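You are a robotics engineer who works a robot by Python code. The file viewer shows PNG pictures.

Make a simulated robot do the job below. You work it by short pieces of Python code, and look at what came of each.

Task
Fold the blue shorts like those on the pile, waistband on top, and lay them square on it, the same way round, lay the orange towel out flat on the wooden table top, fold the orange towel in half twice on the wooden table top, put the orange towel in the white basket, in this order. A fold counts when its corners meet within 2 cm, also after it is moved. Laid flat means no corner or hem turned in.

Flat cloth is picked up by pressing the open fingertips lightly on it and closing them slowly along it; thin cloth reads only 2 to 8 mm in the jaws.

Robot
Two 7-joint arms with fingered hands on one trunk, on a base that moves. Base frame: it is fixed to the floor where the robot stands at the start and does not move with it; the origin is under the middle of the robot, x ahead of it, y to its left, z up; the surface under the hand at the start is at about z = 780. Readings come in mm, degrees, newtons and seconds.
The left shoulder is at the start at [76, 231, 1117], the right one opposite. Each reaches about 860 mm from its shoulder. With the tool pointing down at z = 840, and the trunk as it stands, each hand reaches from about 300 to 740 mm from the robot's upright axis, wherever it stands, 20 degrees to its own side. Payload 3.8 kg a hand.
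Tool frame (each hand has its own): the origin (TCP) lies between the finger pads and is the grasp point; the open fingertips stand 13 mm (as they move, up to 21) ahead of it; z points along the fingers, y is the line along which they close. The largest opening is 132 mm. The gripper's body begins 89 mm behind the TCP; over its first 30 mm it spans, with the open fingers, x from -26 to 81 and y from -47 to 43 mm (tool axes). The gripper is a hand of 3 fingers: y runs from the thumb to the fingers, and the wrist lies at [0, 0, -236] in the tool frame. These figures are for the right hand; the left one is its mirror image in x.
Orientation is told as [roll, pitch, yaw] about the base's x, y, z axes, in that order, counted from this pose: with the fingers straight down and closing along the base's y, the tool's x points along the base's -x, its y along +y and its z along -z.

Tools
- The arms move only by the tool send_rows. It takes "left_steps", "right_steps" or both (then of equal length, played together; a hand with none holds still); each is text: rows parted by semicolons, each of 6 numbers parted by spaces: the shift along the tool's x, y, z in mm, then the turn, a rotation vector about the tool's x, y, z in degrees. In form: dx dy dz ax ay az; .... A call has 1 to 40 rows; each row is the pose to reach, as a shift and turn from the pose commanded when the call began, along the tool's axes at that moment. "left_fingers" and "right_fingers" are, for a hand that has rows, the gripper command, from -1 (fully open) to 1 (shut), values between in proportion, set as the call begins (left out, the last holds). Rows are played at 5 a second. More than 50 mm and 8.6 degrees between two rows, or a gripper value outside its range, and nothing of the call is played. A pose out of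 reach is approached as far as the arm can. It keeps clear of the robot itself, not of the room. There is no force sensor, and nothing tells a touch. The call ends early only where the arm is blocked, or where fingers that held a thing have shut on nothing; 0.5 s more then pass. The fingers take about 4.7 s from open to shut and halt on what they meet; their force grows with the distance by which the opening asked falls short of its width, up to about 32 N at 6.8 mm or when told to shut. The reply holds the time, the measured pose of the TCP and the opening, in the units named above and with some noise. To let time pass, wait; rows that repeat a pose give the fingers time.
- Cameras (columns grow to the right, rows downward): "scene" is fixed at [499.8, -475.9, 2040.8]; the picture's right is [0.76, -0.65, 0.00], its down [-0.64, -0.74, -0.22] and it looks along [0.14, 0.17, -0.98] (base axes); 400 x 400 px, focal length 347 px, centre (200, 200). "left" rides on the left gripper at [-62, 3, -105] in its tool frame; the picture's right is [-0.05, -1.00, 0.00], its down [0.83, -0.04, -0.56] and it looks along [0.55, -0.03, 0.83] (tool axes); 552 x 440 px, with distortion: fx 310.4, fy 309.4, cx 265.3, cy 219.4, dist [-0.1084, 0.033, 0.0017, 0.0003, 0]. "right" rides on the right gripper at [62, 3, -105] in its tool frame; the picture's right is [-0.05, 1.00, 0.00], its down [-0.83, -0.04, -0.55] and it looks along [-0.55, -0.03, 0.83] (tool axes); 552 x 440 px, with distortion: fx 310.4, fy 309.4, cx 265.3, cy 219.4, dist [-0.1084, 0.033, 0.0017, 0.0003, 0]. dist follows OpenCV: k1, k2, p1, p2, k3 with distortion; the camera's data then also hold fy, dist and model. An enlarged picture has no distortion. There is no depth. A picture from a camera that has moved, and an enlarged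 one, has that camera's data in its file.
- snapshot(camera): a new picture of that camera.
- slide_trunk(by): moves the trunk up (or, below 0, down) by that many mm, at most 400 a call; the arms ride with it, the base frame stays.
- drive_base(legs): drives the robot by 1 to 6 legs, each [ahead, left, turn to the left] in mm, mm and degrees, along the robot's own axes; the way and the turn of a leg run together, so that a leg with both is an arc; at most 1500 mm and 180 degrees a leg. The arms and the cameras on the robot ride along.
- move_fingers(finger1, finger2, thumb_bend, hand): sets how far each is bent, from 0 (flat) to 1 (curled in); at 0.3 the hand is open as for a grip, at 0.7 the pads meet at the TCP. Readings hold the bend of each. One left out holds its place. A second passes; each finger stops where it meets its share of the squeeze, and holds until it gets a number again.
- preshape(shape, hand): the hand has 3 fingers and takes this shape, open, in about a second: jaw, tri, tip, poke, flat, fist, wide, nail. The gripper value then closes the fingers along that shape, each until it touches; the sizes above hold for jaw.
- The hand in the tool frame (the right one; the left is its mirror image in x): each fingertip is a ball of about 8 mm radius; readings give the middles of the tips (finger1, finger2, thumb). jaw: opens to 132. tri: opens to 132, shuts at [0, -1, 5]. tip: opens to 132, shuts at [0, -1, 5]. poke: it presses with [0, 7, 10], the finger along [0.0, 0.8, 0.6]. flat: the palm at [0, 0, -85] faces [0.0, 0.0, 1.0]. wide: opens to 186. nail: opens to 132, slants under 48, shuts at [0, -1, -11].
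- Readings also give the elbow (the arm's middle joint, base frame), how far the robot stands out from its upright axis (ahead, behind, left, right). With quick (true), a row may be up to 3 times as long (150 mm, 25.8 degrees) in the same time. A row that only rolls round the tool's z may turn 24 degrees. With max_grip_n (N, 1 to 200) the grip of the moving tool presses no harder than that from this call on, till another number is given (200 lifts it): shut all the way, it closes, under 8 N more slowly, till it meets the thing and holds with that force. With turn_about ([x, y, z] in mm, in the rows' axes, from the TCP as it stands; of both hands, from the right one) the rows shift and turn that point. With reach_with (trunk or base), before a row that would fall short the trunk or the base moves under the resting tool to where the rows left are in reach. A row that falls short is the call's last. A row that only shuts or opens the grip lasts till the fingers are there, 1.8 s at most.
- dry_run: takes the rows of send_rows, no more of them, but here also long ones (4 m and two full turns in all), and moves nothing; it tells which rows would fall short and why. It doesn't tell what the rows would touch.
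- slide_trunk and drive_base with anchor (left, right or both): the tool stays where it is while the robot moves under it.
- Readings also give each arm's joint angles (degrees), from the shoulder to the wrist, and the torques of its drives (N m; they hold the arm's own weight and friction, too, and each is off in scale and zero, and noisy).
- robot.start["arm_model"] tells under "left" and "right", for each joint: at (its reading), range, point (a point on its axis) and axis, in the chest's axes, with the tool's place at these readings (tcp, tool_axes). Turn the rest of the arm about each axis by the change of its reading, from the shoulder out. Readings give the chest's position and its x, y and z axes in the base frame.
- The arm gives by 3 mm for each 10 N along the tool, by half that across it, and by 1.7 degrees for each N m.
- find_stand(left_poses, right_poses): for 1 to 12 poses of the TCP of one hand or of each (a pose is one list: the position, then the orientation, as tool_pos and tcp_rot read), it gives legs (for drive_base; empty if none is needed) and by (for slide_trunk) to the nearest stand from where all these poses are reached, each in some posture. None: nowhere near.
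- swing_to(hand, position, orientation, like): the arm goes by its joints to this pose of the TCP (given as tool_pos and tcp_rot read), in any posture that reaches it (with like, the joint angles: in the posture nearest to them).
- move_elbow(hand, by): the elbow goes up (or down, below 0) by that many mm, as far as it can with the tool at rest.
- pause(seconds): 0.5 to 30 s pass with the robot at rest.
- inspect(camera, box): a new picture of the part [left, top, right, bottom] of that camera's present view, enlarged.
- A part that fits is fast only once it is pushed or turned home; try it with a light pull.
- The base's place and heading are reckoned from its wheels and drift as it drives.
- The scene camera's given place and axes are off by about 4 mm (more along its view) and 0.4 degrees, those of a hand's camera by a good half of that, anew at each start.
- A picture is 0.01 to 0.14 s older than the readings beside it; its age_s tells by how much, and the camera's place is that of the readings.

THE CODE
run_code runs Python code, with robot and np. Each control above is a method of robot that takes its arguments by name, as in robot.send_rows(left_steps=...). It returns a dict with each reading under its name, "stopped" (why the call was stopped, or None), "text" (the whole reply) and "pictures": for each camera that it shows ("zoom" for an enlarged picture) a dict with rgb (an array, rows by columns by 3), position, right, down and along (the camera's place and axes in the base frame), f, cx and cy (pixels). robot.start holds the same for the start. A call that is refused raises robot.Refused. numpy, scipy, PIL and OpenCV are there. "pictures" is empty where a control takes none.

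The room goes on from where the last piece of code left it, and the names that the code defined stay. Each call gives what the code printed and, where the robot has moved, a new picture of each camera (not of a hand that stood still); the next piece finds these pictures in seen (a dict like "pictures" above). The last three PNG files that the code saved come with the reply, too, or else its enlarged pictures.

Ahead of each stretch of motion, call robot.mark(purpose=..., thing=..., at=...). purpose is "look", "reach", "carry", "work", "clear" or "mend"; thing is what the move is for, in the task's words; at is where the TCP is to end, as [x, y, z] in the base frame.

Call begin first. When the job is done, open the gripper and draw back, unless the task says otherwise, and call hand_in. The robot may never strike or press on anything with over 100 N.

Request:
begin()

```text
The code runs in /workdir/runs/start0.
time: 0.0
left_tool_pos: [485.9, 143.7, 1100.1]
left_tcp_rot: [0.0, 0.0, 0.2]
left_gripper_width: 131.9
left_shape: jaw
left_bend: [0.3, 0.3, 0.3]
left_fingertips: [[-12.2, 74.1, 5.9], [11.9, 73.6, 5.1], [0.7, -75.1, 3.7]]
left_joint angles: [158.5, -21.4, 112.0, 92.2, 68.0, 107.2, -129.1]
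left_joint torques: [13.68, 5.83, -5.33, -0.41, -0.08, -0.02, 0.04]
left_elbow: [250.9, -13.1, 1237.8]
right_tool_pos: [351.3, -268.5, 1055.1]
right_tcp_rot: [0.0, -0.3, -0.3]
right_gripper_width: 131.9
right_shape: jaw
right_bend: [0.3, 0.3, 0.3]
right_fingertips: [[11.8, 74.8, 5.4], [-11.6, 73.5, 5.5], [0.4, -75.0, 4.3]]
right_joint angles: [4.8, 126.1, 47.0, 120.2, 129.2, -90.2, -37.3]
right_joint torques: [7.19, 4.56, 4.03, -3.56, 0.06, 0.11, 0.01]
right_elbow: [151.2, -489.9, 1270.9]
trunk travel left (down, up): [-394.0, 88.0]
robot x, y, heading: [2.9, 1.7, 0.1]
stands out: [570.0, 280.0, 310.0, 570.0]
chest position: [35.6, 0.0, 1094.2]
chest axes: [[0.9092, 0.0, -0.4164], [0.0, 1.0, 0.0], [0.4164, 0.0, 0.9092]]
at 0 s; pictures: scene, right, left
```

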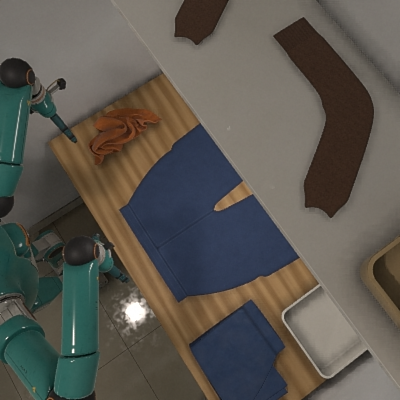

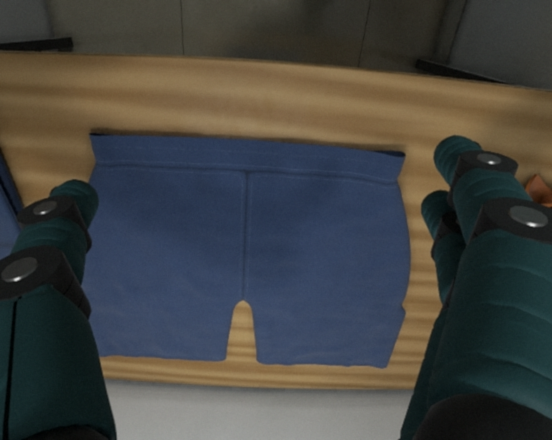

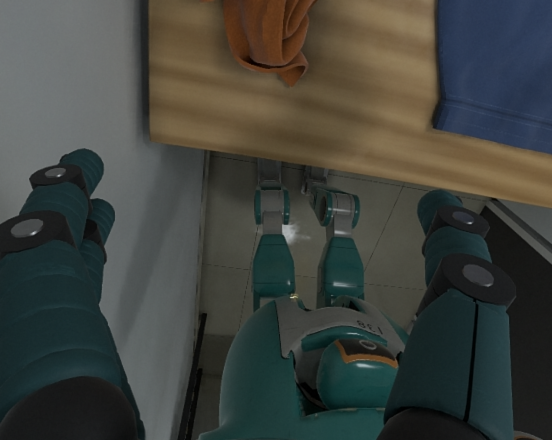

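```python
import numpy as np, cv2, json
from PIL import Image
print(robot.start.keys())
for k,v in robot.start['pictures'].items():
    print(k,{a:(b if a!='rgb' else b.shape) for a,b in v.items()})
print(robot.start['arm_model'])
r=robot.inspect(camera='scene',box=[0,0,400,400])
z=r['pictures']['zoom']; print({a:(b if a!='rgb' else b.shape) for a,b in z.items()})
Image.fromarray(z['rgb']).save('a.png')
r=robot.inspect(camera='scene',box=[180,280,300,400])
z1=r['pictures']['zoom']; print({a:(b if a!='rgb' else b.shape) for a,b in z1.items()})
Image.fromarray(z1['rgb']).save('b.png')
r=robot.inspect(camera='scene',box=[110,110,310,310])
z2=r['pictures']['zoom']
Image.fromarray(z2['rgb']).save('c.png')
```

```text
dict_keys(['stopped', 'text', 'time', 'left_tool_pos', 'left_tcp_rot', 'left_gripper_width', 'left_shape', 'left_bend', 'left_fingertips', 'left_joint angles', 'left_joint torques', 'left_elbow', 'right_tool_pos', 'right_tcp_rot', 'right_gripper_width', 'right_shape', 'right_bend', 'right_fingertips', 'right_joint angles', 'right_joint torques', 'right_elbow', 'trunk travel left (down, up)', 'robot x, y, heading', 'stands out', 'chest position', 'chest axes', 'pictures', 'arm_model'])
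scene {'position': array([ 499.8, -475.9, 2040.8]), 'right': array([ 0.7569, -0.6535,  0.    ]), 'down': array([-0.6372, -0.7381, -0.2219]), 'along': array([ 0.145 ,  0.1679, -0.9751]), 'f': 347.3, 'cx': 200.0, 'cy': 200.0, 'age_s': 0.024, 'rgb': (400, 400, 3)}
right {'position': array([ 289.4, -264.9, 1159.9]), 'right': array([ 5.660e-02,  9.984e-01, -8.000e-04]), 'down': array([ 0.8279, -0.0465,  0.5589]), 'along': array([ 0.558 , -0.0323, -0.8293]), 'f': 310.4, 'cx': 265.3, 'cy': 219.4, 'fy': 309.4, 'dist': array([-0.1084,  0.033 ,  0.0017,  0.0003,  0.    ]), 'model': 'radial', 'age_s': 0.044, 'rgb': (440, 552, 3)}
left {'position': array([ 547.5,  146.9, 1204.4]), 'right': array([ 5.520e-02, -9.985e-01, -3.000e-04]), 'down': array([-0.8305, -0.046 ,  0.5552]), 'along': array([-0.5544, -0.0304, -0.8318]), 'f': 310.4, 'cx': 265.3, 'cy': 219.4, 'fy': 309.4, 'dist': array([-0.1084,  0.033 ,  0.0017,  0.0003,  0.    ]), 'model': 'radial', 'age_s': 0.032, 'rgb': (440, 552, 3)}
{'left': {'at': [158.53, -21.37, 111.97, 92.17, 68.01, 107.24, -129.13], 'range': [[-66.0, 170.0], [-23.0, 147.0], [-147.0, 147.0], [2.0, 144.0], [-164.0, 164.0], [-115.0, 115.0], [-172.0, 172.0]], 'point': [[20.0, 173.9, 0.0], [27.5, 231.3, 37.6], [55.1, 152.9, 87.0], [136.3, -13.1, 220.0], [197.6, 21.2, 290.8], [308.6, 143.5, 407.7], [331.5, 143.6, 357.7]], 'axis': [[0.0, -0.9553, -0.2955], [-0.9306, -0.1081, 0.3496], [-0.2861, 0.8106, -0.511], [-0.7777, 0.1151, 0.618], [-0.5485, -0.6046, -0.5776], [-0.576, 0.774, -0.2631], [-0.4164, -0.0008, 0.9092]], 'slides': [False, False, False, False, False, False, False], 'tcp': [407.0, 143.7, 192.8], 'tool_axes': [[-0.9092, -0.0028, -0.4164], [-0.0029, 1.0, -0.0005], [0.4164, 0.0008, -0.9092]]}, 'right': {'at': [4.78, 126.05, 46.98, 120.24, 129.21, -90.25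, -37.25], 'range': [[-66.0, 170.0], [-23.0, 147.0], [-147.0, 147.0], [2.0, 144.0], [-164.0, 164.0], [-115.0, 115.0], [-172.0, 172.0]], 'point': [[20.0, -173.9, 0.0], [21.7, -242.9, 0.1], [19.1, -321.1, 56.9], [31.4, -490.4, 208.5], [92.5, -429.0, 257.8], [204.0, -268.5, 310.4], [227.1, -268.5, 260.5]], 'axis': [[0.0, -0.9553, 0.2955], [-0.9965, -0.0246, -0.0796], [-0.0269, -0.8088, 0.5875], [-0.7824, 0.3828, 0.4912], [0.5511, 0.793, 0.2598], [0.7193, -0.6092, 0.3338], [0.4206, -0.0004, -0.9073]], 'slides': [False, False, False, False, False, False, False], 'tcp': [303.4, -268.6, 96.0], 'tool_axes': [[-0.9072, 0.0049, -0.4206], [0.0046, 1.0, 0.0016], [0.4206, -0.0004, -0.9073]]}}
{'position': array([ 499.8, -475.9, 2040.8]), 'right': array([ 0.7569, -0.6535,  0.    ]), 'down': array([-0.6372, -0.7381, -0.2219]), 'along': array([ 0.145 ,  0.1679, -0.9751]), 'f': 347.3, 'cx': 200.0, 'cy': 200.0, 'age_s': 0.024, 'rgb': (400, 400, 3)}
{'position': array([ 499.8, -475.9, 2040.8]), 'right': array([ 0.7569, -0.6535,  0.    ]), 'down': array([-0.6372, -0.7381, -0.2219]), 'along': array([ 0.145 ,  0.1679, -0.9751]), 'f': 1157.6, 'cx': 66.7, 'cy': -266.7, 'age_s': 0.024, 'rgb': (400, 400, 3)}
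at 0 s; pictures: a.png, b.png, c.png
```

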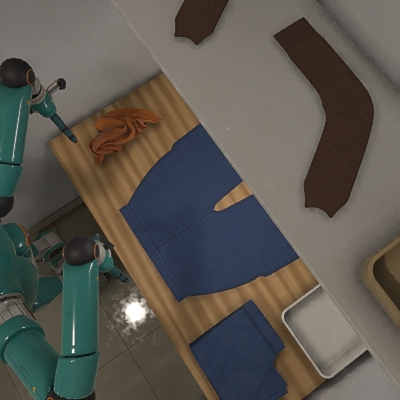

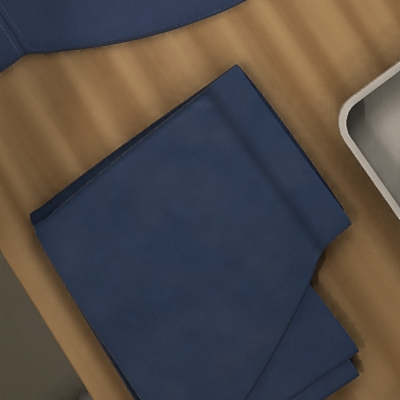

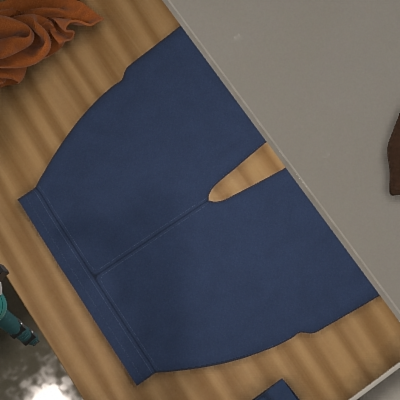

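```python
from scipy.spatial.transform import Rotation as Rot
def proj(c,P):
    P=np.asarray(P,float); d=P-c['position']
    x=d@c['right']/(d@c['along']); y=d@c['down']/(d@c['along'])
    if 'dist' in c and c['dist'] is not None:
        k1,k2,p1,p2,k3=c['dist']; r2=x*x+y*y; g=1+k1*r2+k2*r2*r2+k3*r2**3
        x,y=x*g+2*p1*x*y+p2*(r2+2*x*x), y*g+p1*(r2+2*y*y)+2*p2*x*y
    return np.stack([c['cx']+c['f']*x, c['cy']+c.get('fy',c['f'])*y],-1)
def ray(c,u,v):
    x=(u-c['cx'])/c['f']; y=(v-c['cy'])/c.get('fy',c['f'])
    if 'dist' in c and c['dist'] is not None:
        p=cv2.undistortPoints(np.array([[[x,y]]],float),np.eye(3),np.array(c['dist'],float))
        x,y=p[0,0]
    d=c['along']+x*c['right']+y*c['down']; return d/np.linalg.norm(d)
def unp(c,u,v,z=780):
    d=ray(c,u,v); return c['position']+d*(z-c['position'][2])/d[2]
def tri(obs):
    A=np.zeros((3,3));b=np.zeros(3)
    for c,u,v in obs:
        d=ray(c,u,v);M=np.eye(3)-np.outer(d,d);A+=M;b+=M@c['position']
    P=np.linalg.solve(A,b)
    return P,[float(np.linalg.norm(np.cross(P-c['position'],ray(c,u,v)))) for c,u,v in obs]
def top(c,x0,x1,y0,y1,z=780,s=1.0,grid=50,fn=None,gain=1.0):
    # picture: up=+x, left=+y
    W=int((y1-y0)*s);H=int((x1-x0)*s)
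    yy=y1-(np.arange(W)+.5)/s; xx=x1-(np.arange(H)+.5)/s
    X,Y=np.meshgrid(xx,yy,indexing='ij')
    P=np.stack([X,Y,np.full_like(X,z)],-1)
    uv=(proj(c,P)-0.5).astype(np.float32)
    d=P-c['position']; bad=(d@c['along'])<=0.3*np.linalg.norm(d,axis=-1)
    uv[bad]=-100
    im=cv2.remap(c['rgb'],uv[...,0],uv[...,1],cv2.INTER_CUBIC)
    im=np.clip(im.astype(float)*gain,0,255).astype(np.uint8)
    if grid: im=addgrid(im,x0,x1,y0,y1,s,grid)
    if fn: Image.fromarray(im).save(fn)
    return im
def addgrid(im,x0,x1,y0,y1,s,grid):
    im=im.copy();o=im.copy();H,W=im.shape[:2]
    for x in range(int(np.ceil(x0/grid)*grid),int(x1)+1,grid):
        r=int(round((x1-x)*s)); cv2.line(o,(0,r),(W,r),(255,255,255),1)
    for y in range(int(np.ceil(y0/grid)*grid),int(y1)+1,grid):
        cc=int(round((y1-y)*s)); cv2.line(o,(cc,0),(cc,H),(255,255,255),1)
    im=cv2.addWeighted(im,.82,o,.18,0)
    for x in range(int(np.ceil(x0/grid)*grid),int(x1)+1,grid):
        r=int(round((x1-x)*s)); cv2.putText(im,str(x),(2,r-2),0,.38,(255,255,0),1,cv2.LINE_AA)
    for y in range(int(np.ceil(y0/grid)*grid),int(y1)+1,grid):
        cc=int(round((y1-y)*s)); cv2.putText(im,str(y),(cc+2,11),0,.38,(0,255,255),1,cv2.LINE_AA)
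    return im
def mosaic(x0,x1,y0,y1,z=780,s=1.0,grid=50,fn=None,tile=100,gain=1.0,cam='scene'):
    c=robot.snapshot(camera=cam)['pictures'][cam]
    base=top(c,x0,x1,y0,y1,z,s,0,gain=gain)
    W=int((y1-y0)*s);H=int((x1-x0)*s)
    yy=y1-(np.arange(W)+.5)/s; xx=x1-(np.arange(H)+.5)/s
    X,Y=np.meshgrid(xx,yy,indexing='ij');P=np.stack([X,Y,np.full_like(X,z)],-1)
    uv=proj(c,P); Hh,Ww=c['rgb'].shape[:2]
    u0,v0=np.maximum(uv.reshape(-1,2).min(0),0);u1,v1=np.minimum(uv.reshape(-1,2).max(0),[Ww,Hh])
    step=tile-6
    for a in np.arange(u0,u1,step):
        for b in np.arange(v0,v1,step):
            aa=int(max(0,min(a-3,Ww-tile)));bb=int(max(0,min(b-3,Hh-tile)))
            m=(uv[...,0]>=aa+1)&(uv[...,0]<aa+tile-1)&(uv[...,1]>=bb+1)&(uv[...,1]<bb+tile-1)
            if m.sum()<20: continue
            zc=robot.inspect(camera=cam,box=[aa,bb,aa+tile,bb+tile])['pictures']['zoom']
            im=top(zc,x0,x1,y0,y1,z,s,0,gain=gain); base[m]=im[m]
    raw=base.copy()
    if grid: base=addgrid(base,x0,x1,y0,y1,s,grid)
    if fn: Image.fromarray(base).save(fn)
    return raw
S=robot.start['pictures']
m0=mosaic(250,1000,-1150,250,fn='a.png',s=1.0,gain=1.3)
top(S['right'],250,1000,-750,250,fn='b.png')
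top(S['left'],200,700,-400,400,fn='c.png')
```

```text
at 0 s; pictures: a.png, b.png, c.png
```

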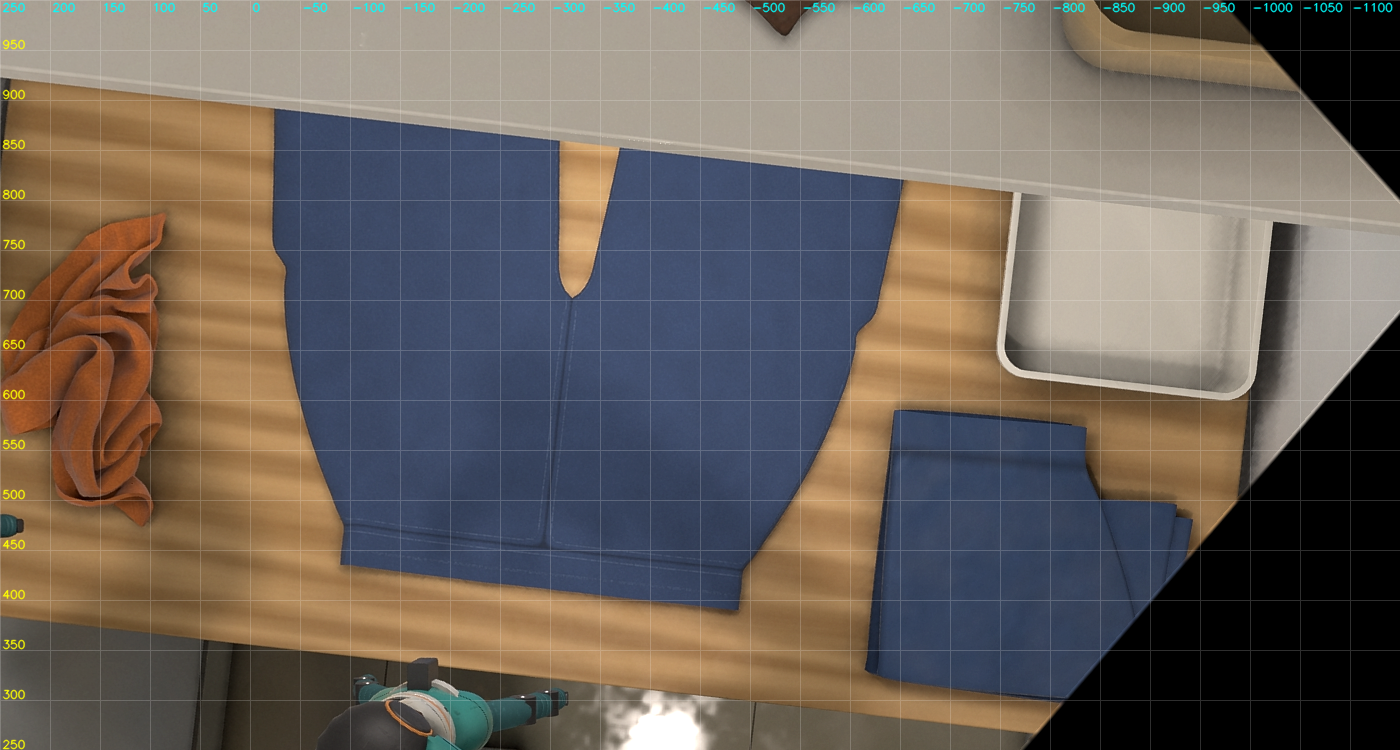

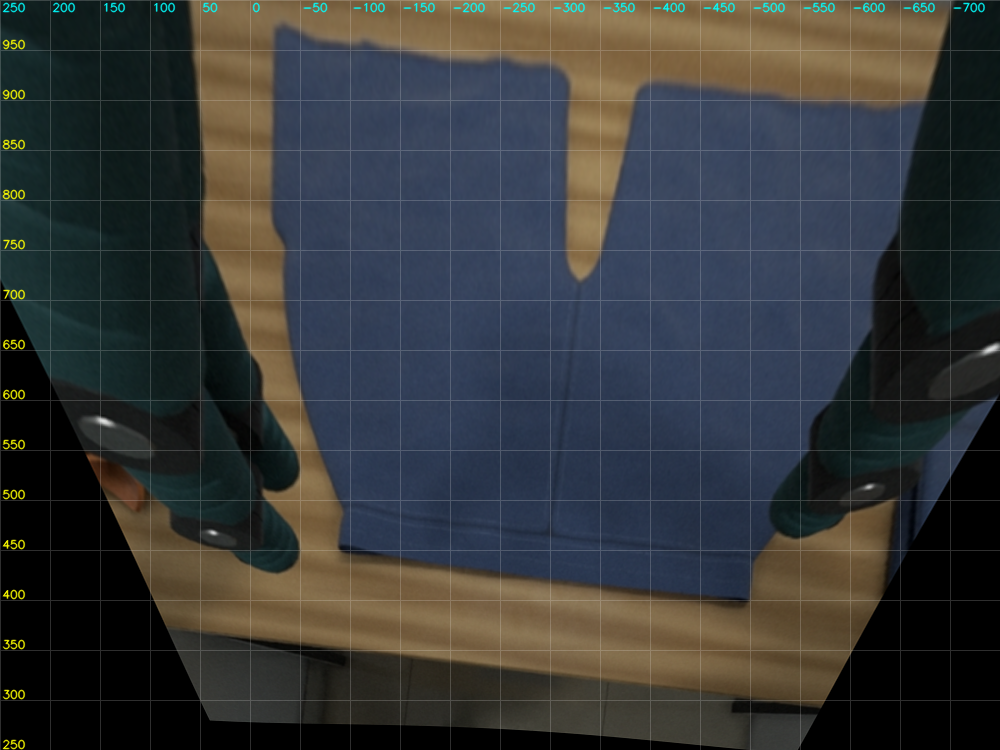

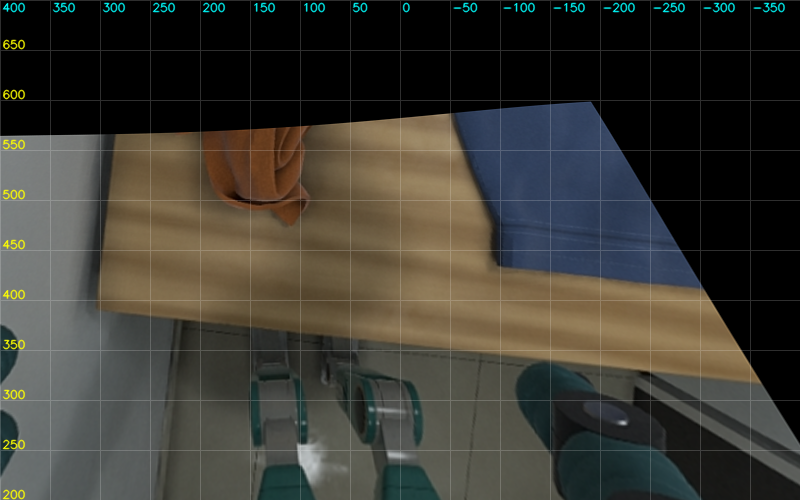

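```python
m1=mosaic(250,650,-1020,-570,fn='a.png',s=2.5,gain=1.9,tile=66)
z=robot.inspect(camera='scene',box=[235,325,310,400])['pictures']['zoom']
Image.fromarray(np.clip(z['rgb']*2.0,0,255).astype(np.uint8)).resize((900,900),Image.BICUBIC).save('b.png')
z=robot.inspect(camera='scene',box=[260,220,400,400])['pictures']['zoom']
Image.fromarray(np.clip(z['rgb']*1.3,0,255).astype(np.uint8)).resize((z['rgb'].shape[1]*2,z['rgb'].shape[0]*2),Image.BICUBIC).save('c.png')
```

```text
at 0 s; pictures: a.png, b.png, c.png
```

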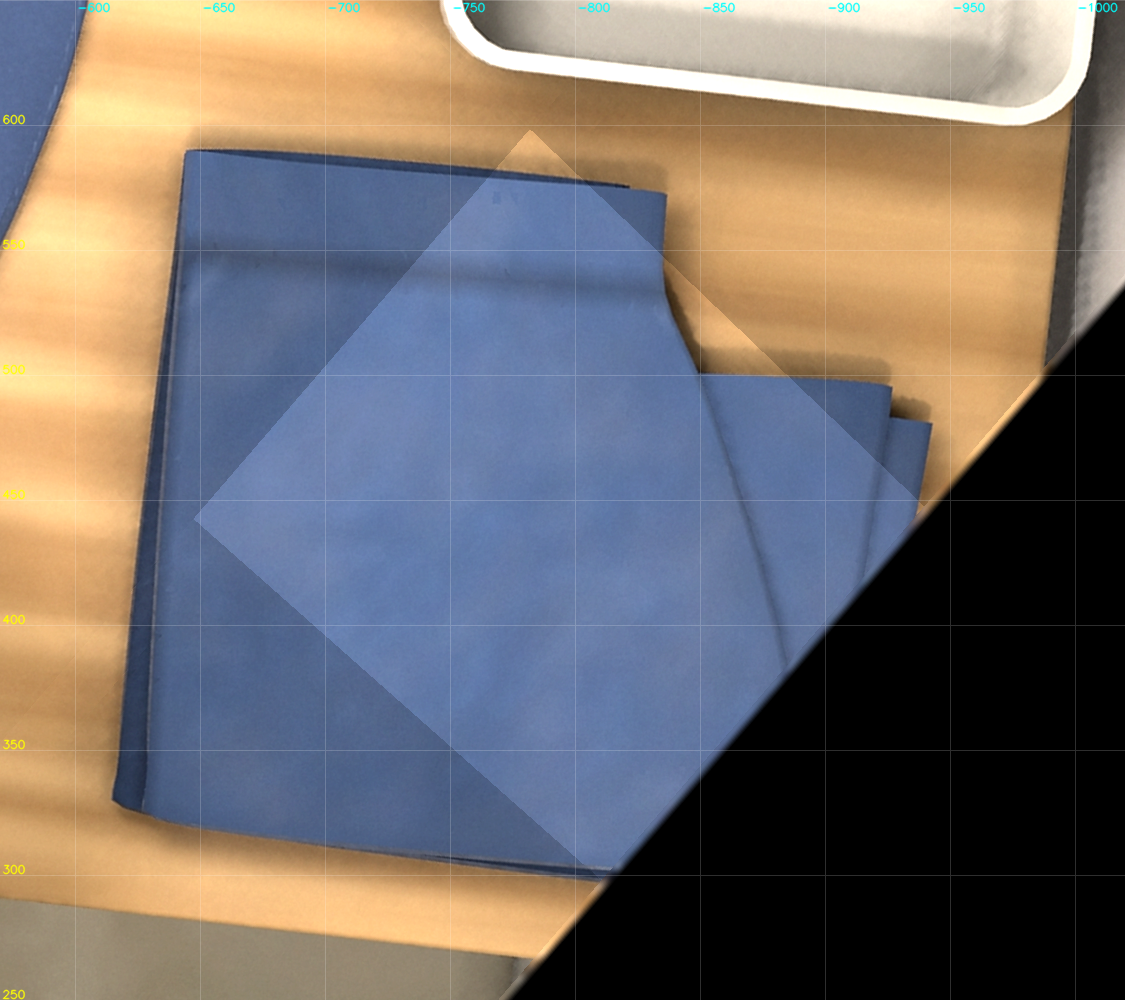

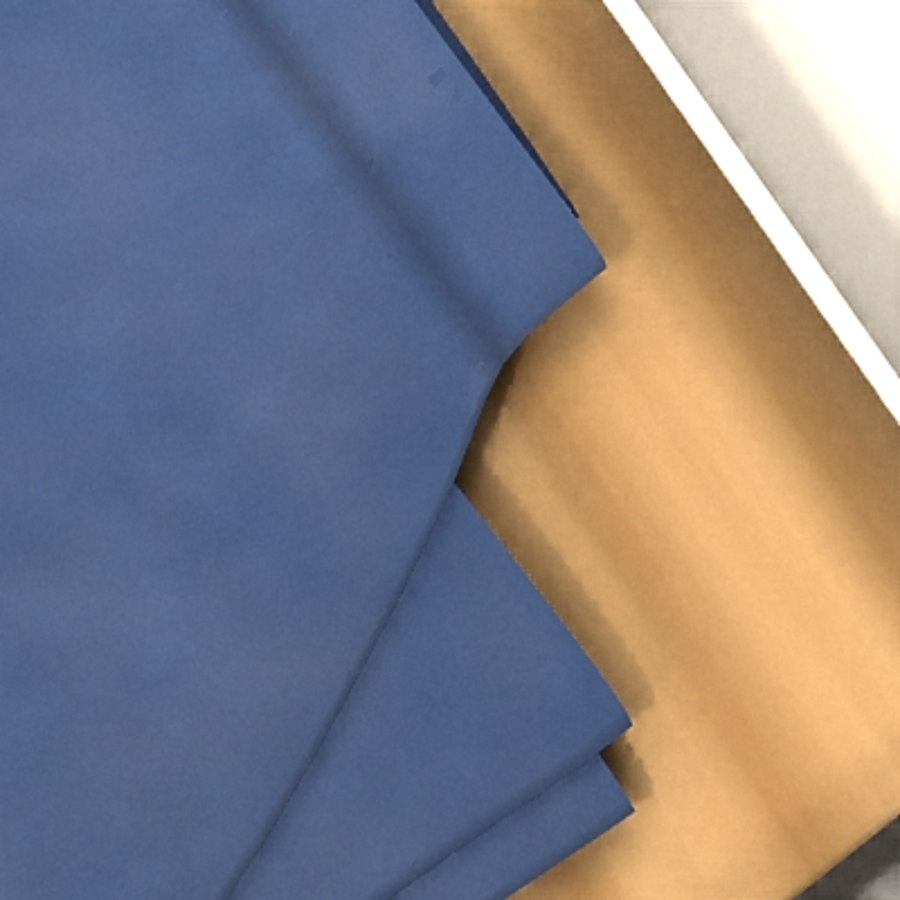

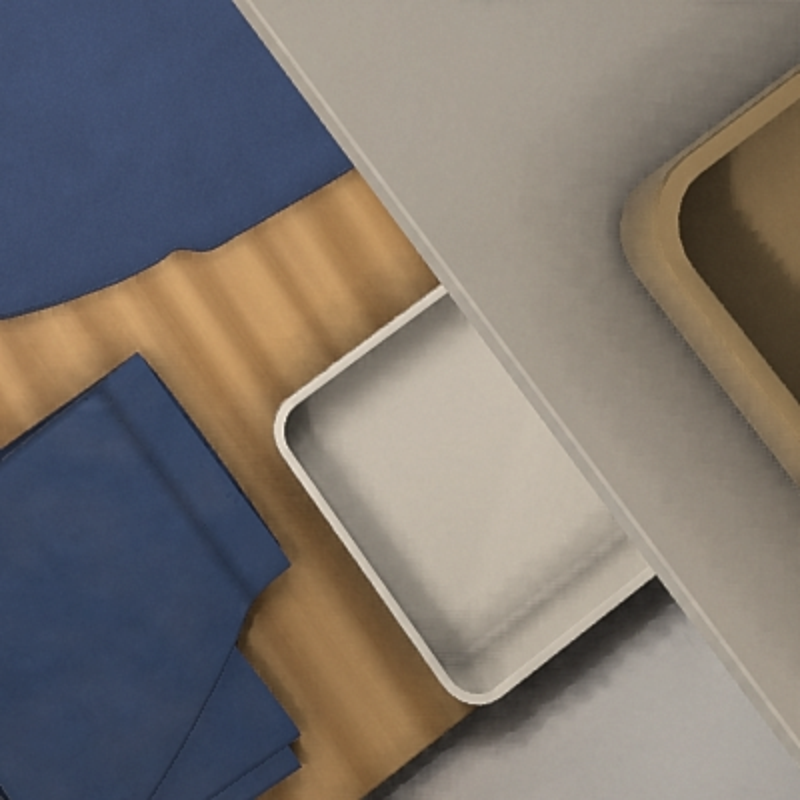

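```python
def zoom(cam,box,fn=None,gain=1.0,size=None):
    z=robot.inspect(camera=cam,box=list(map(int,box)))['pictures']['zoom']
    if fn:
        im=Image.fromarray(np.clip(z['rgb']*float(gain),0,255).astype(np.uint8))
        if size: im=im.resize((int(im.width*size),int(im.height*size)),Image.BICUBIC)
        im.save(fn)
    return z
za=zoom('right',[0,110,160,270],'a.png',1.8,2)
zb=zoom('right',[210,270,430,400],'b.png',1.6,2)
zc=zoom('left',[400,60,552,200],'c.png',1.6,2)
print(za['rgb'].shape,zb['rgb'].shape,zc['rgb'].shape)
```

```text
(443, 552, 3) (443, 552, 3) (443, 552, 3)
at 0 s; pictures: a.png, b.png, c.png
```

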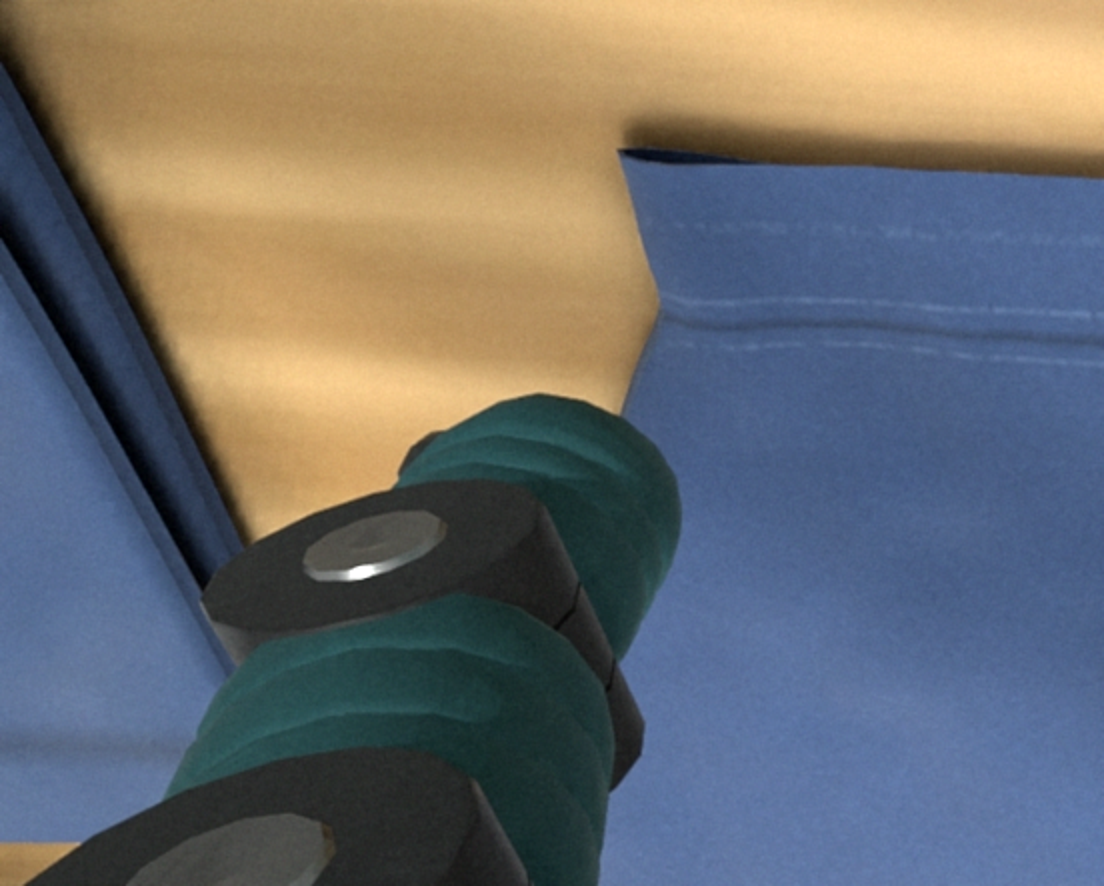

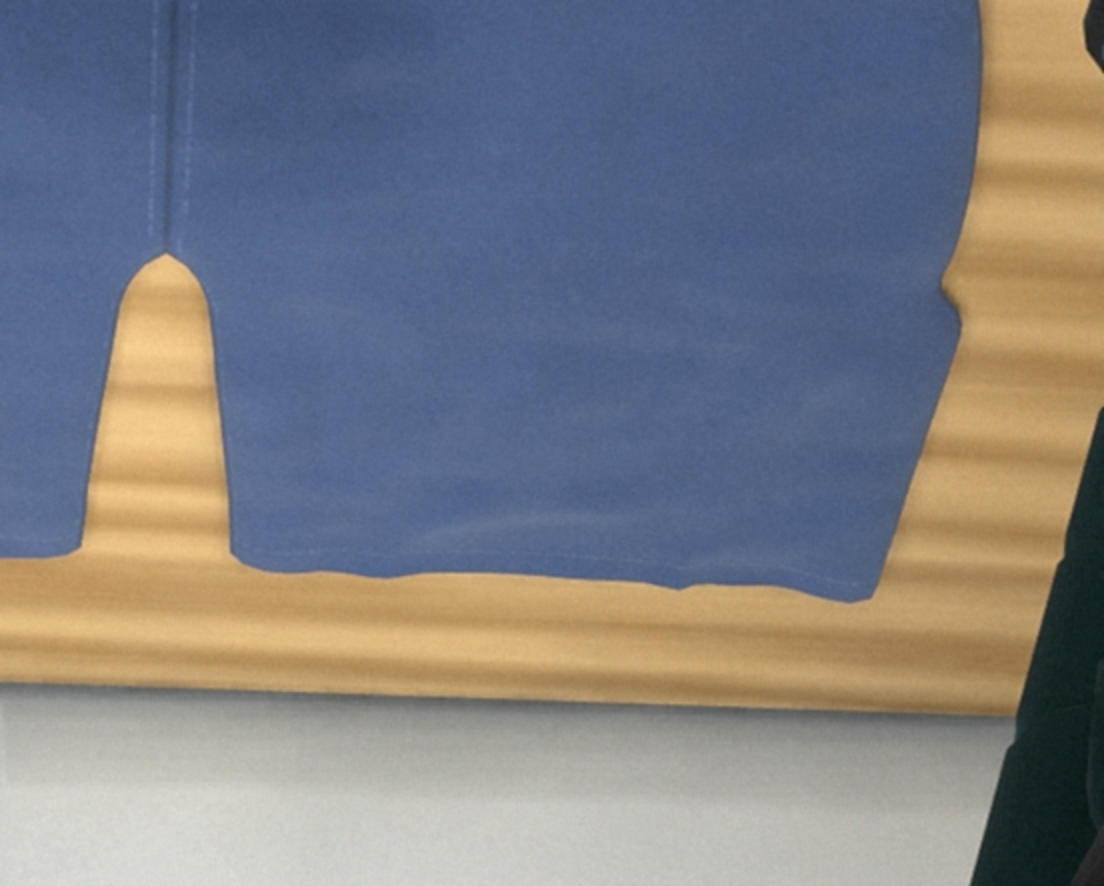

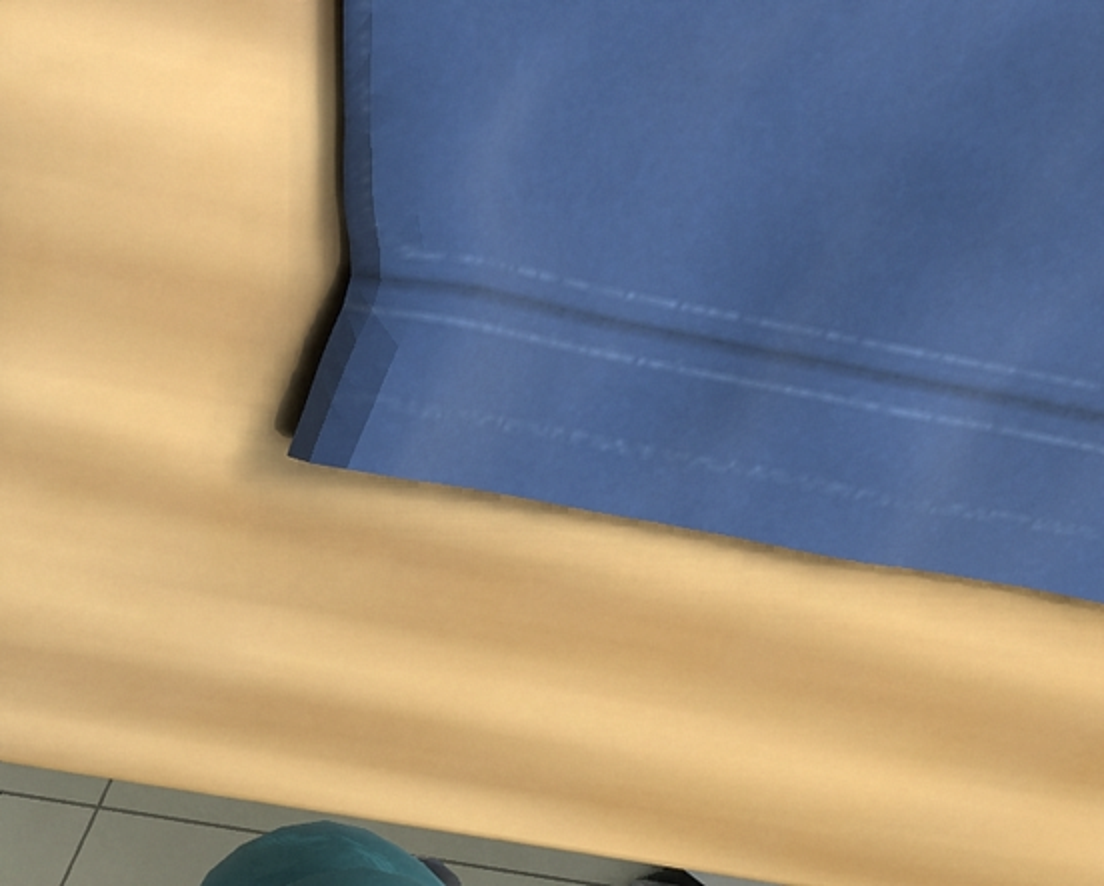

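```python
zs=zoom('scene',[100,185,166,251],'a.png',1.5,2)
zr=zoom('right',[350,100,450,200],'b.png',1.5,2)
zt=zoom('scene',[280,0,400,120],'c.png',1.3,2)
print(zs['rgb'].shape,zr['rgb'].shape,zt['rgb'].shape)
for u,v in [(150,381),(250,387),(350,389),(400,389)]:
    p=unp(S['right'],u,v); print(p.round(), p[0]*.9936-p[1]*.113)
```

```text
(400, 400, 3) (443, 552, 3) (400, 400, 3)
[1002. -586.  780.] 1062.1896517687264
[1035. -345.  780.] 1067.4647864434814
[1064.  -99.  780.] 1068.5426085590284
[1080.   30.  780.] 1069.5134887553122
at 0 s; pictures: a.png, b.png, c.png
```

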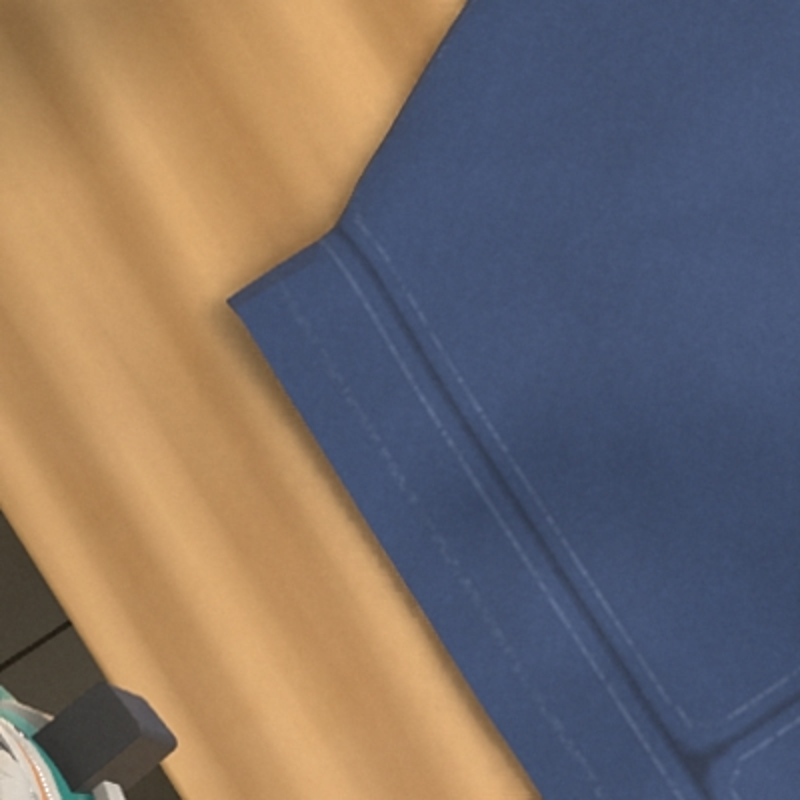

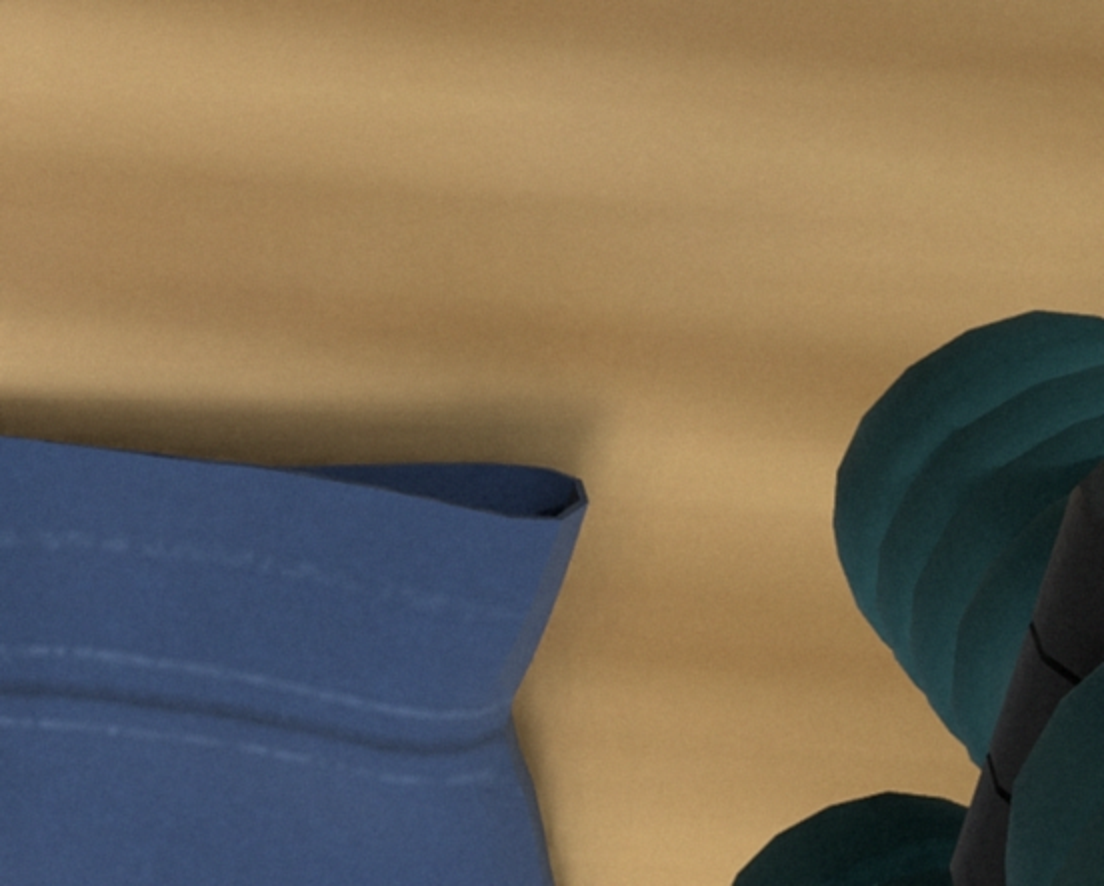

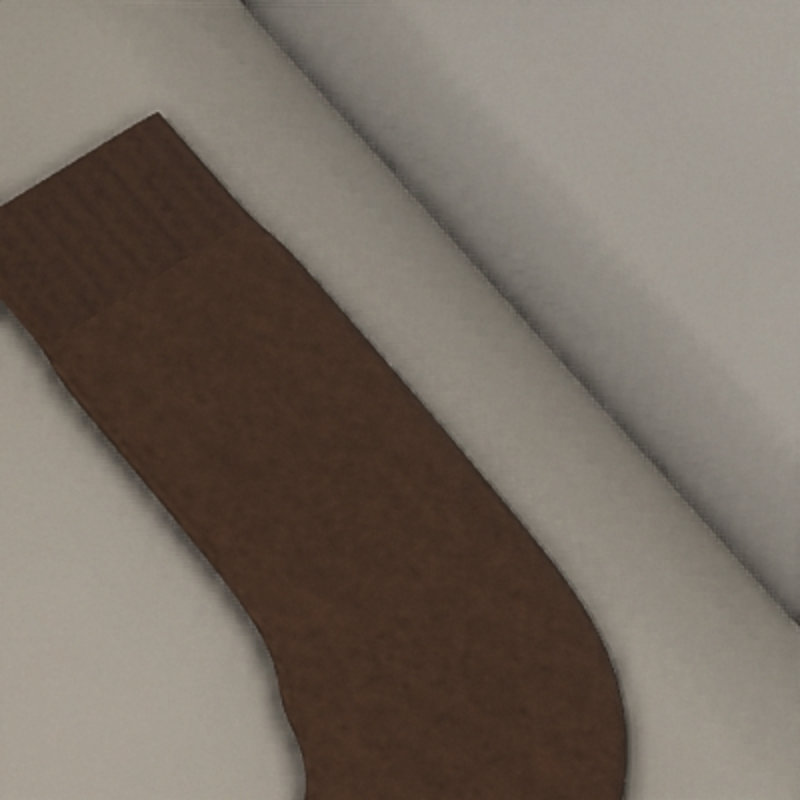

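```python
print(tri([(zs,227/2,300/2),(zr,586/2,497/2),(zc,288/2,456/2)]))
print(tri([(zs,227/2,300/2),(zr,586/2,497/2)]))
print(tri([(zs,227/2,300/2),(zc,288/2,456/2)]))
print(tri([(zc,288/2,456/2),(zr,586/2,497/2)]))
print('seam',tri([(zs,341/2,228/2),(zr,512/2,722/2),(zc,352/2,278/2)]))
th=np.radians(-6.5); U=np.array([np.cos(th),np.sin(th),0]);V=np.array([-np.sin(th),np.cos(th),0])
for u,v in [(122,0),(399,312)]:
    d=ray(zt,u,v); t=(1060-zt['position']@U)/(d@U); print('shelf back',zt['position']+t*d)
c=S['scene']
for u,v in [(112,0),(400,395),(250,185)]:
    for zz in (1300,1400,1500):
        p=unp(c,u,v,zz); print(zz,p.round(),(p@U).round())
# table edges
for u,v in [(47,141),(205,399),(163,73)]:
    p=unp(c,u,v); print(p.round(),p@U,p@V)
print(unp(S['left'],150,141))
print(tri([(c,46.5,141),(S['left'],150,141)]))
```

```text
(array([439.80042878, -93.21244499, 793.66684668]), [3.8028405553638374, 6.383882400852214, 4.228881626202993])
(array([ 437.70026315, -101.99036328,  813.04491463]), [1.5763929532744876, 1.576392953274453])
(array([436.07902326, -92.64659171, 787.46461454]), [0.1869190549988429, 0.1869190549990369])
(array([441.92655787, -92.11874446, 793.71843019]), [4.982237333118517, 4.98223733311844])
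seam (array([478.86006652, -96.04519636, 789.47982309]), [3.59351944087225, 6.432769234880304, 5.02706658803685])
shelf back [1042.80202378 -211.13586207 1440.27315968]
shelf back [1014.01494304 -463.79682706 1439.33022647]
1300 [ 780.  187. 1300.] 753.0
1400 [ 742.   98. 1400.] 726.0
1500 [ 704.    8. 1500.] 699.0
1300 [ 650. -895. 1300.] 747.0
1400 [ 630. -839. 1400.] 721.0
1500 [ 610. -782. 1500.] 694.0
1300 [ 716. -395. 1300.] 756.0
1400 [ 687. -406. 1400.] 728.0
1500 [ 657. -417. 1500.] 700.0
[392. 306. 780.] 354.80018926141145 348.19017736905346
[ 260. -778.  780.] 346.93187053069676 -743.8789235257017
[919. 240. 780.] 886.1528621968553 342.27228838902033
[391.03263649 303.93912995 780.        ]
(array([391.56221232, 303.49217895, 783.9037566 ]), [1.1969327398305216, 1.1969327398304437])
at 0 s; pictures: none, as the robot has not moved
```

```python
z1=zoom('left',[400,180,552,440],'a.png',2.2,2)
z2=zoom('right',[0,0,276,110],'b.png',2.5,2)
z3=zoom('scene',[0,200,200,400],'c.png',1.6,2)
for u,v in [(490,201),(552,250),(552,228),(487,205),(470,235),(552,430),(207,152),(200,315),(200,372),(200,335)]:
    p=unp(S['left'],u,v,0); print((u,v),p.round(),(p@U).round(),(p@V).round())
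for u,v in [(72,45),(0,45),(417,63),(552,88),(437,55),(465,0)]:
    p=unp(S['right'],u,v,0); print((u,v),p.round(),(p@U).round(),(p@V).round())
```

```text
(490, 201) [ -90. -950.    0.] 18.0 -954.0
(552, 250) [ -365. -1459.     0.] -198.0 -1491.0
(552, 228) [ -224. -1369.     0.] -67.0 -1386.0
(487, 205) [-113. -945.    0.] -5.0 -951.0
(470, 235) [-291. -935.    0.] -184.0 -962.0
(552, 430) [-2646. -2926.     0.] -2297.0 -3207.0
(207, 152) [ 65. 360.   0.] 24.0 366.0
(200, 315) [-965.  455.    0.] -1010.0 343.0
(200, 372) [-1614.   503.     0.] -1661.0 317.0
(200, 335) [-1164.   469.     0.] -1210.0 335.0
(72, 45) [ 307. -932.    0.] 411.0 -892.0
(0, 45) [  281. -1191.     0.] 415.0 -1152.0
(417, 63) [439. 256.   0.] 407.0 304.0
(552, 88) [533. 795.   0.] 440.0 850.0
(437, 55) [414. 323.   0.] 374.0 368.0
(465, 0) [250. 380.   0.] 205.0 406.0
at 0 s; pictures: a.png, b.png, c.png
```

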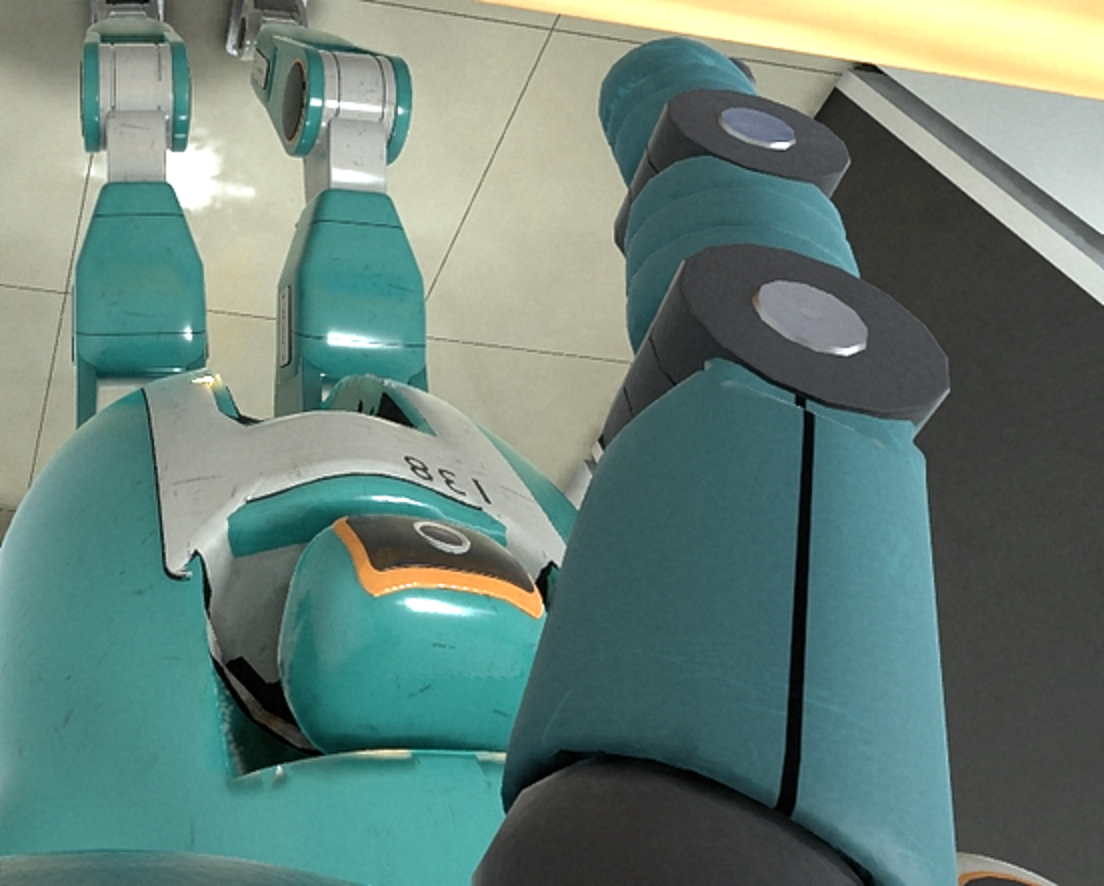

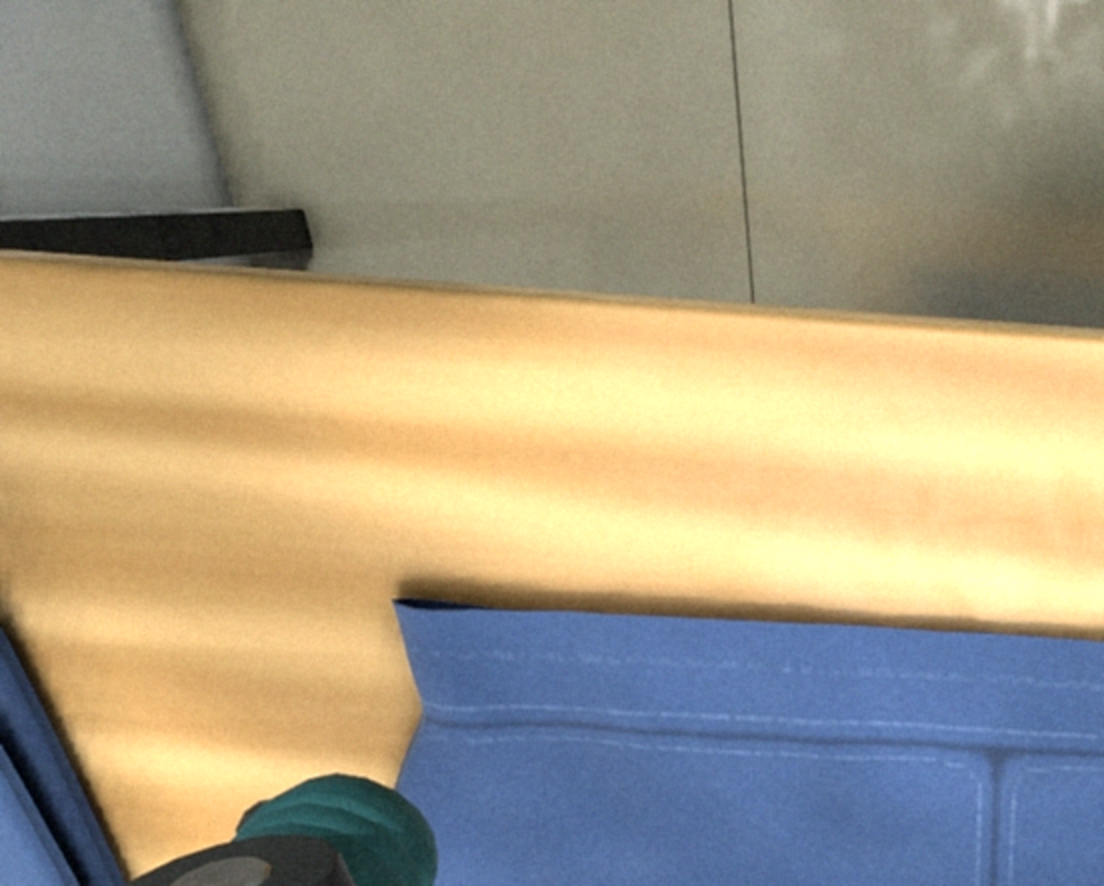

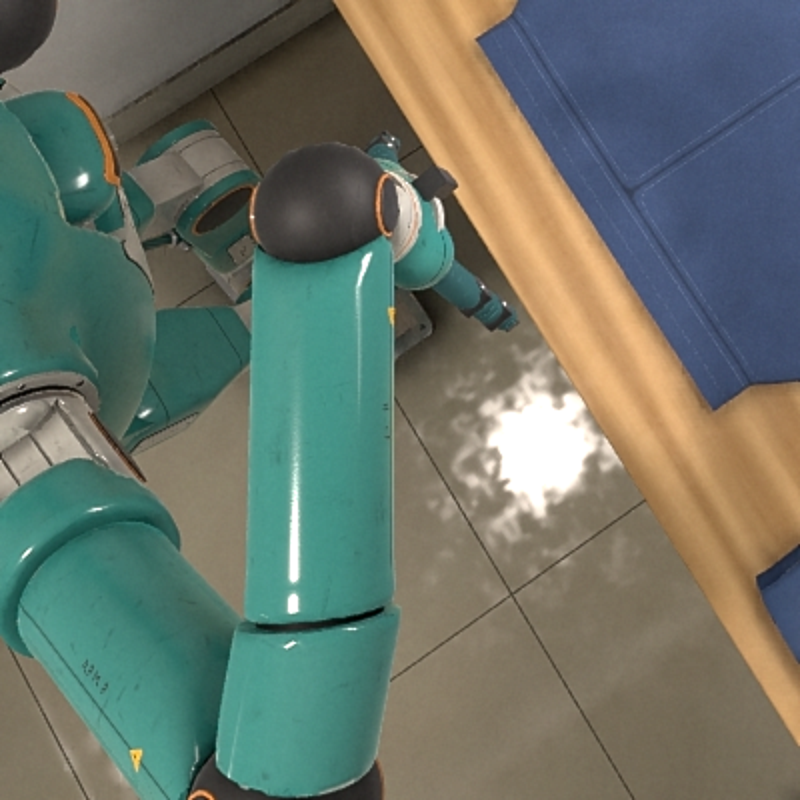

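```python
R0=np.diag([-1.,1.,-1.])
def rpy2R(r): return Rot.from_euler('xyz',r,degrees=True).as_matrix()@R0
def R2rpy(R): return Rot.from_matrix(R@R0.T).as_euler('xyz',degrees=True)
def T(u,v,z=0): return u*U+v*V+np.array([0,0,z])
def uvz(p): p=np.asarray(p,float); return np.array([p@U,p@V,p[2]])
AM=robot.start['arm_model']
def fk(hand,q):
    m=AM[hand];R=np.eye(3);t=np.zeros(3);pts=[]
    for i in range(7):
        a=np.array(m['axis'][i]);a/=np.linalg.norm(a);p=np.array(m['point'][i])
        pts.append(R@p+t)
        Ri=Rot.from_rotvec(a*np.radians(q[i]-m['at'][i])).as_matrix()
        t=R@(p-Ri@p)+t;R=R@Ri
    return R@np.array(m['tcp'])+t,R@np.array(m['tool_axes']).T,np.array(pts)
st=robot.start
C=np.array(st['chest axes']).T;cp=np.array(st['chest position'])
for h in('left','right'):
    p,R,pts=fk(h,st[h+'_joint angles']);print(cp+C@p,R2rpy(C@R));print((pts@C.T+cp).round(), np.linalg.norm(np.diff(pts,axis=0),axis=1))
r=robot.dry_run(right_steps='-400 0 200 0 0 0');print(r['text'])
def pose(u,v,z,yaw=0,pitch=0,roll=0): return list(T(u,v,z))+[roll,pitch,yaw-6.5]
for pit in (0,-20,-35):
    r=robot.find_stand(left_poses=[pose(935,70,795,0,pit),pose(935,-243,1000,0,pit),pose(935,-550,805,0,pit)],right_poses=[pose(470,-55,795),pose(470,-243,950),pose(470,-430,805)]);print(pit,r['text'])
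    r=robot.find_stand(right_poses=[pose(935,70,795,0,pit),pose(935,-243,1000,0,pit),pose(935,-550,805,0,pit)],left_poses=[pose(470,-55,795),pose(470,-243,950),pose(470,-430,805)]);print(pit,r['text'])
```

```text
[ 485.90280496  143.74807353 1099.5423496 ] [0.07436679 0.03457827 0.19775968]
[[  54.  174. 1086.]
 [  76.  231. 1117.]
 [ 122.  153. 1150.]
 [ 251.  -13. 1237.]
 [ 336.   21. 1276.]
 [ 486.  143. 1336.]
 [ 486.  144. 1281.]] [ 69.02731343  96.68857223 227.68056571  99.73374554 202.34599082
  54.99472702]
[ 351.80189221 -268.34143589 1055.48466983] [-0.01013151 -0.35550563 -0.2266117 ]
[[  54. -174. 1086.]
 [  55. -243. 1085.]
 [  77. -321. 1138.]
 [ 151. -490. 1271.]
 [ 227. -429. 1290.]
 [ 350. -268. 1292.]
 [ 351. -268. 1237.]] [ 69.02101129  96.68629686 227.58809283  99.66774804 202.38394205
  54.98745311]
right hand would fall short: row 1 (row 1: joint 2 at its end (1 is at the shoulder); short by 224.0 mm and 0.0 degrees; no clear posture reaches the last pose from here; it does with the base 100.0 mm ahead and 0.0 to the left; it does with the tool turned by [0.0, -30.0, 0.0] degrees about the base axes; with reach_with the robot looks for a place from which the rows are in reach)
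right fingertips at the last pose, as now bent (base frame): [[741.0, -197.0, 852.0], [765.0, -197.0, 852.0], [752.0, -346.0, 853.0]]
0 legs: None
by: None
0 legs: None
by: None
-20 legs: None
by: None
-20 legs: None
by: None
-35 legs: None
by: None
-35 legs: None
by: None
at 0 s; pictures: scene
```

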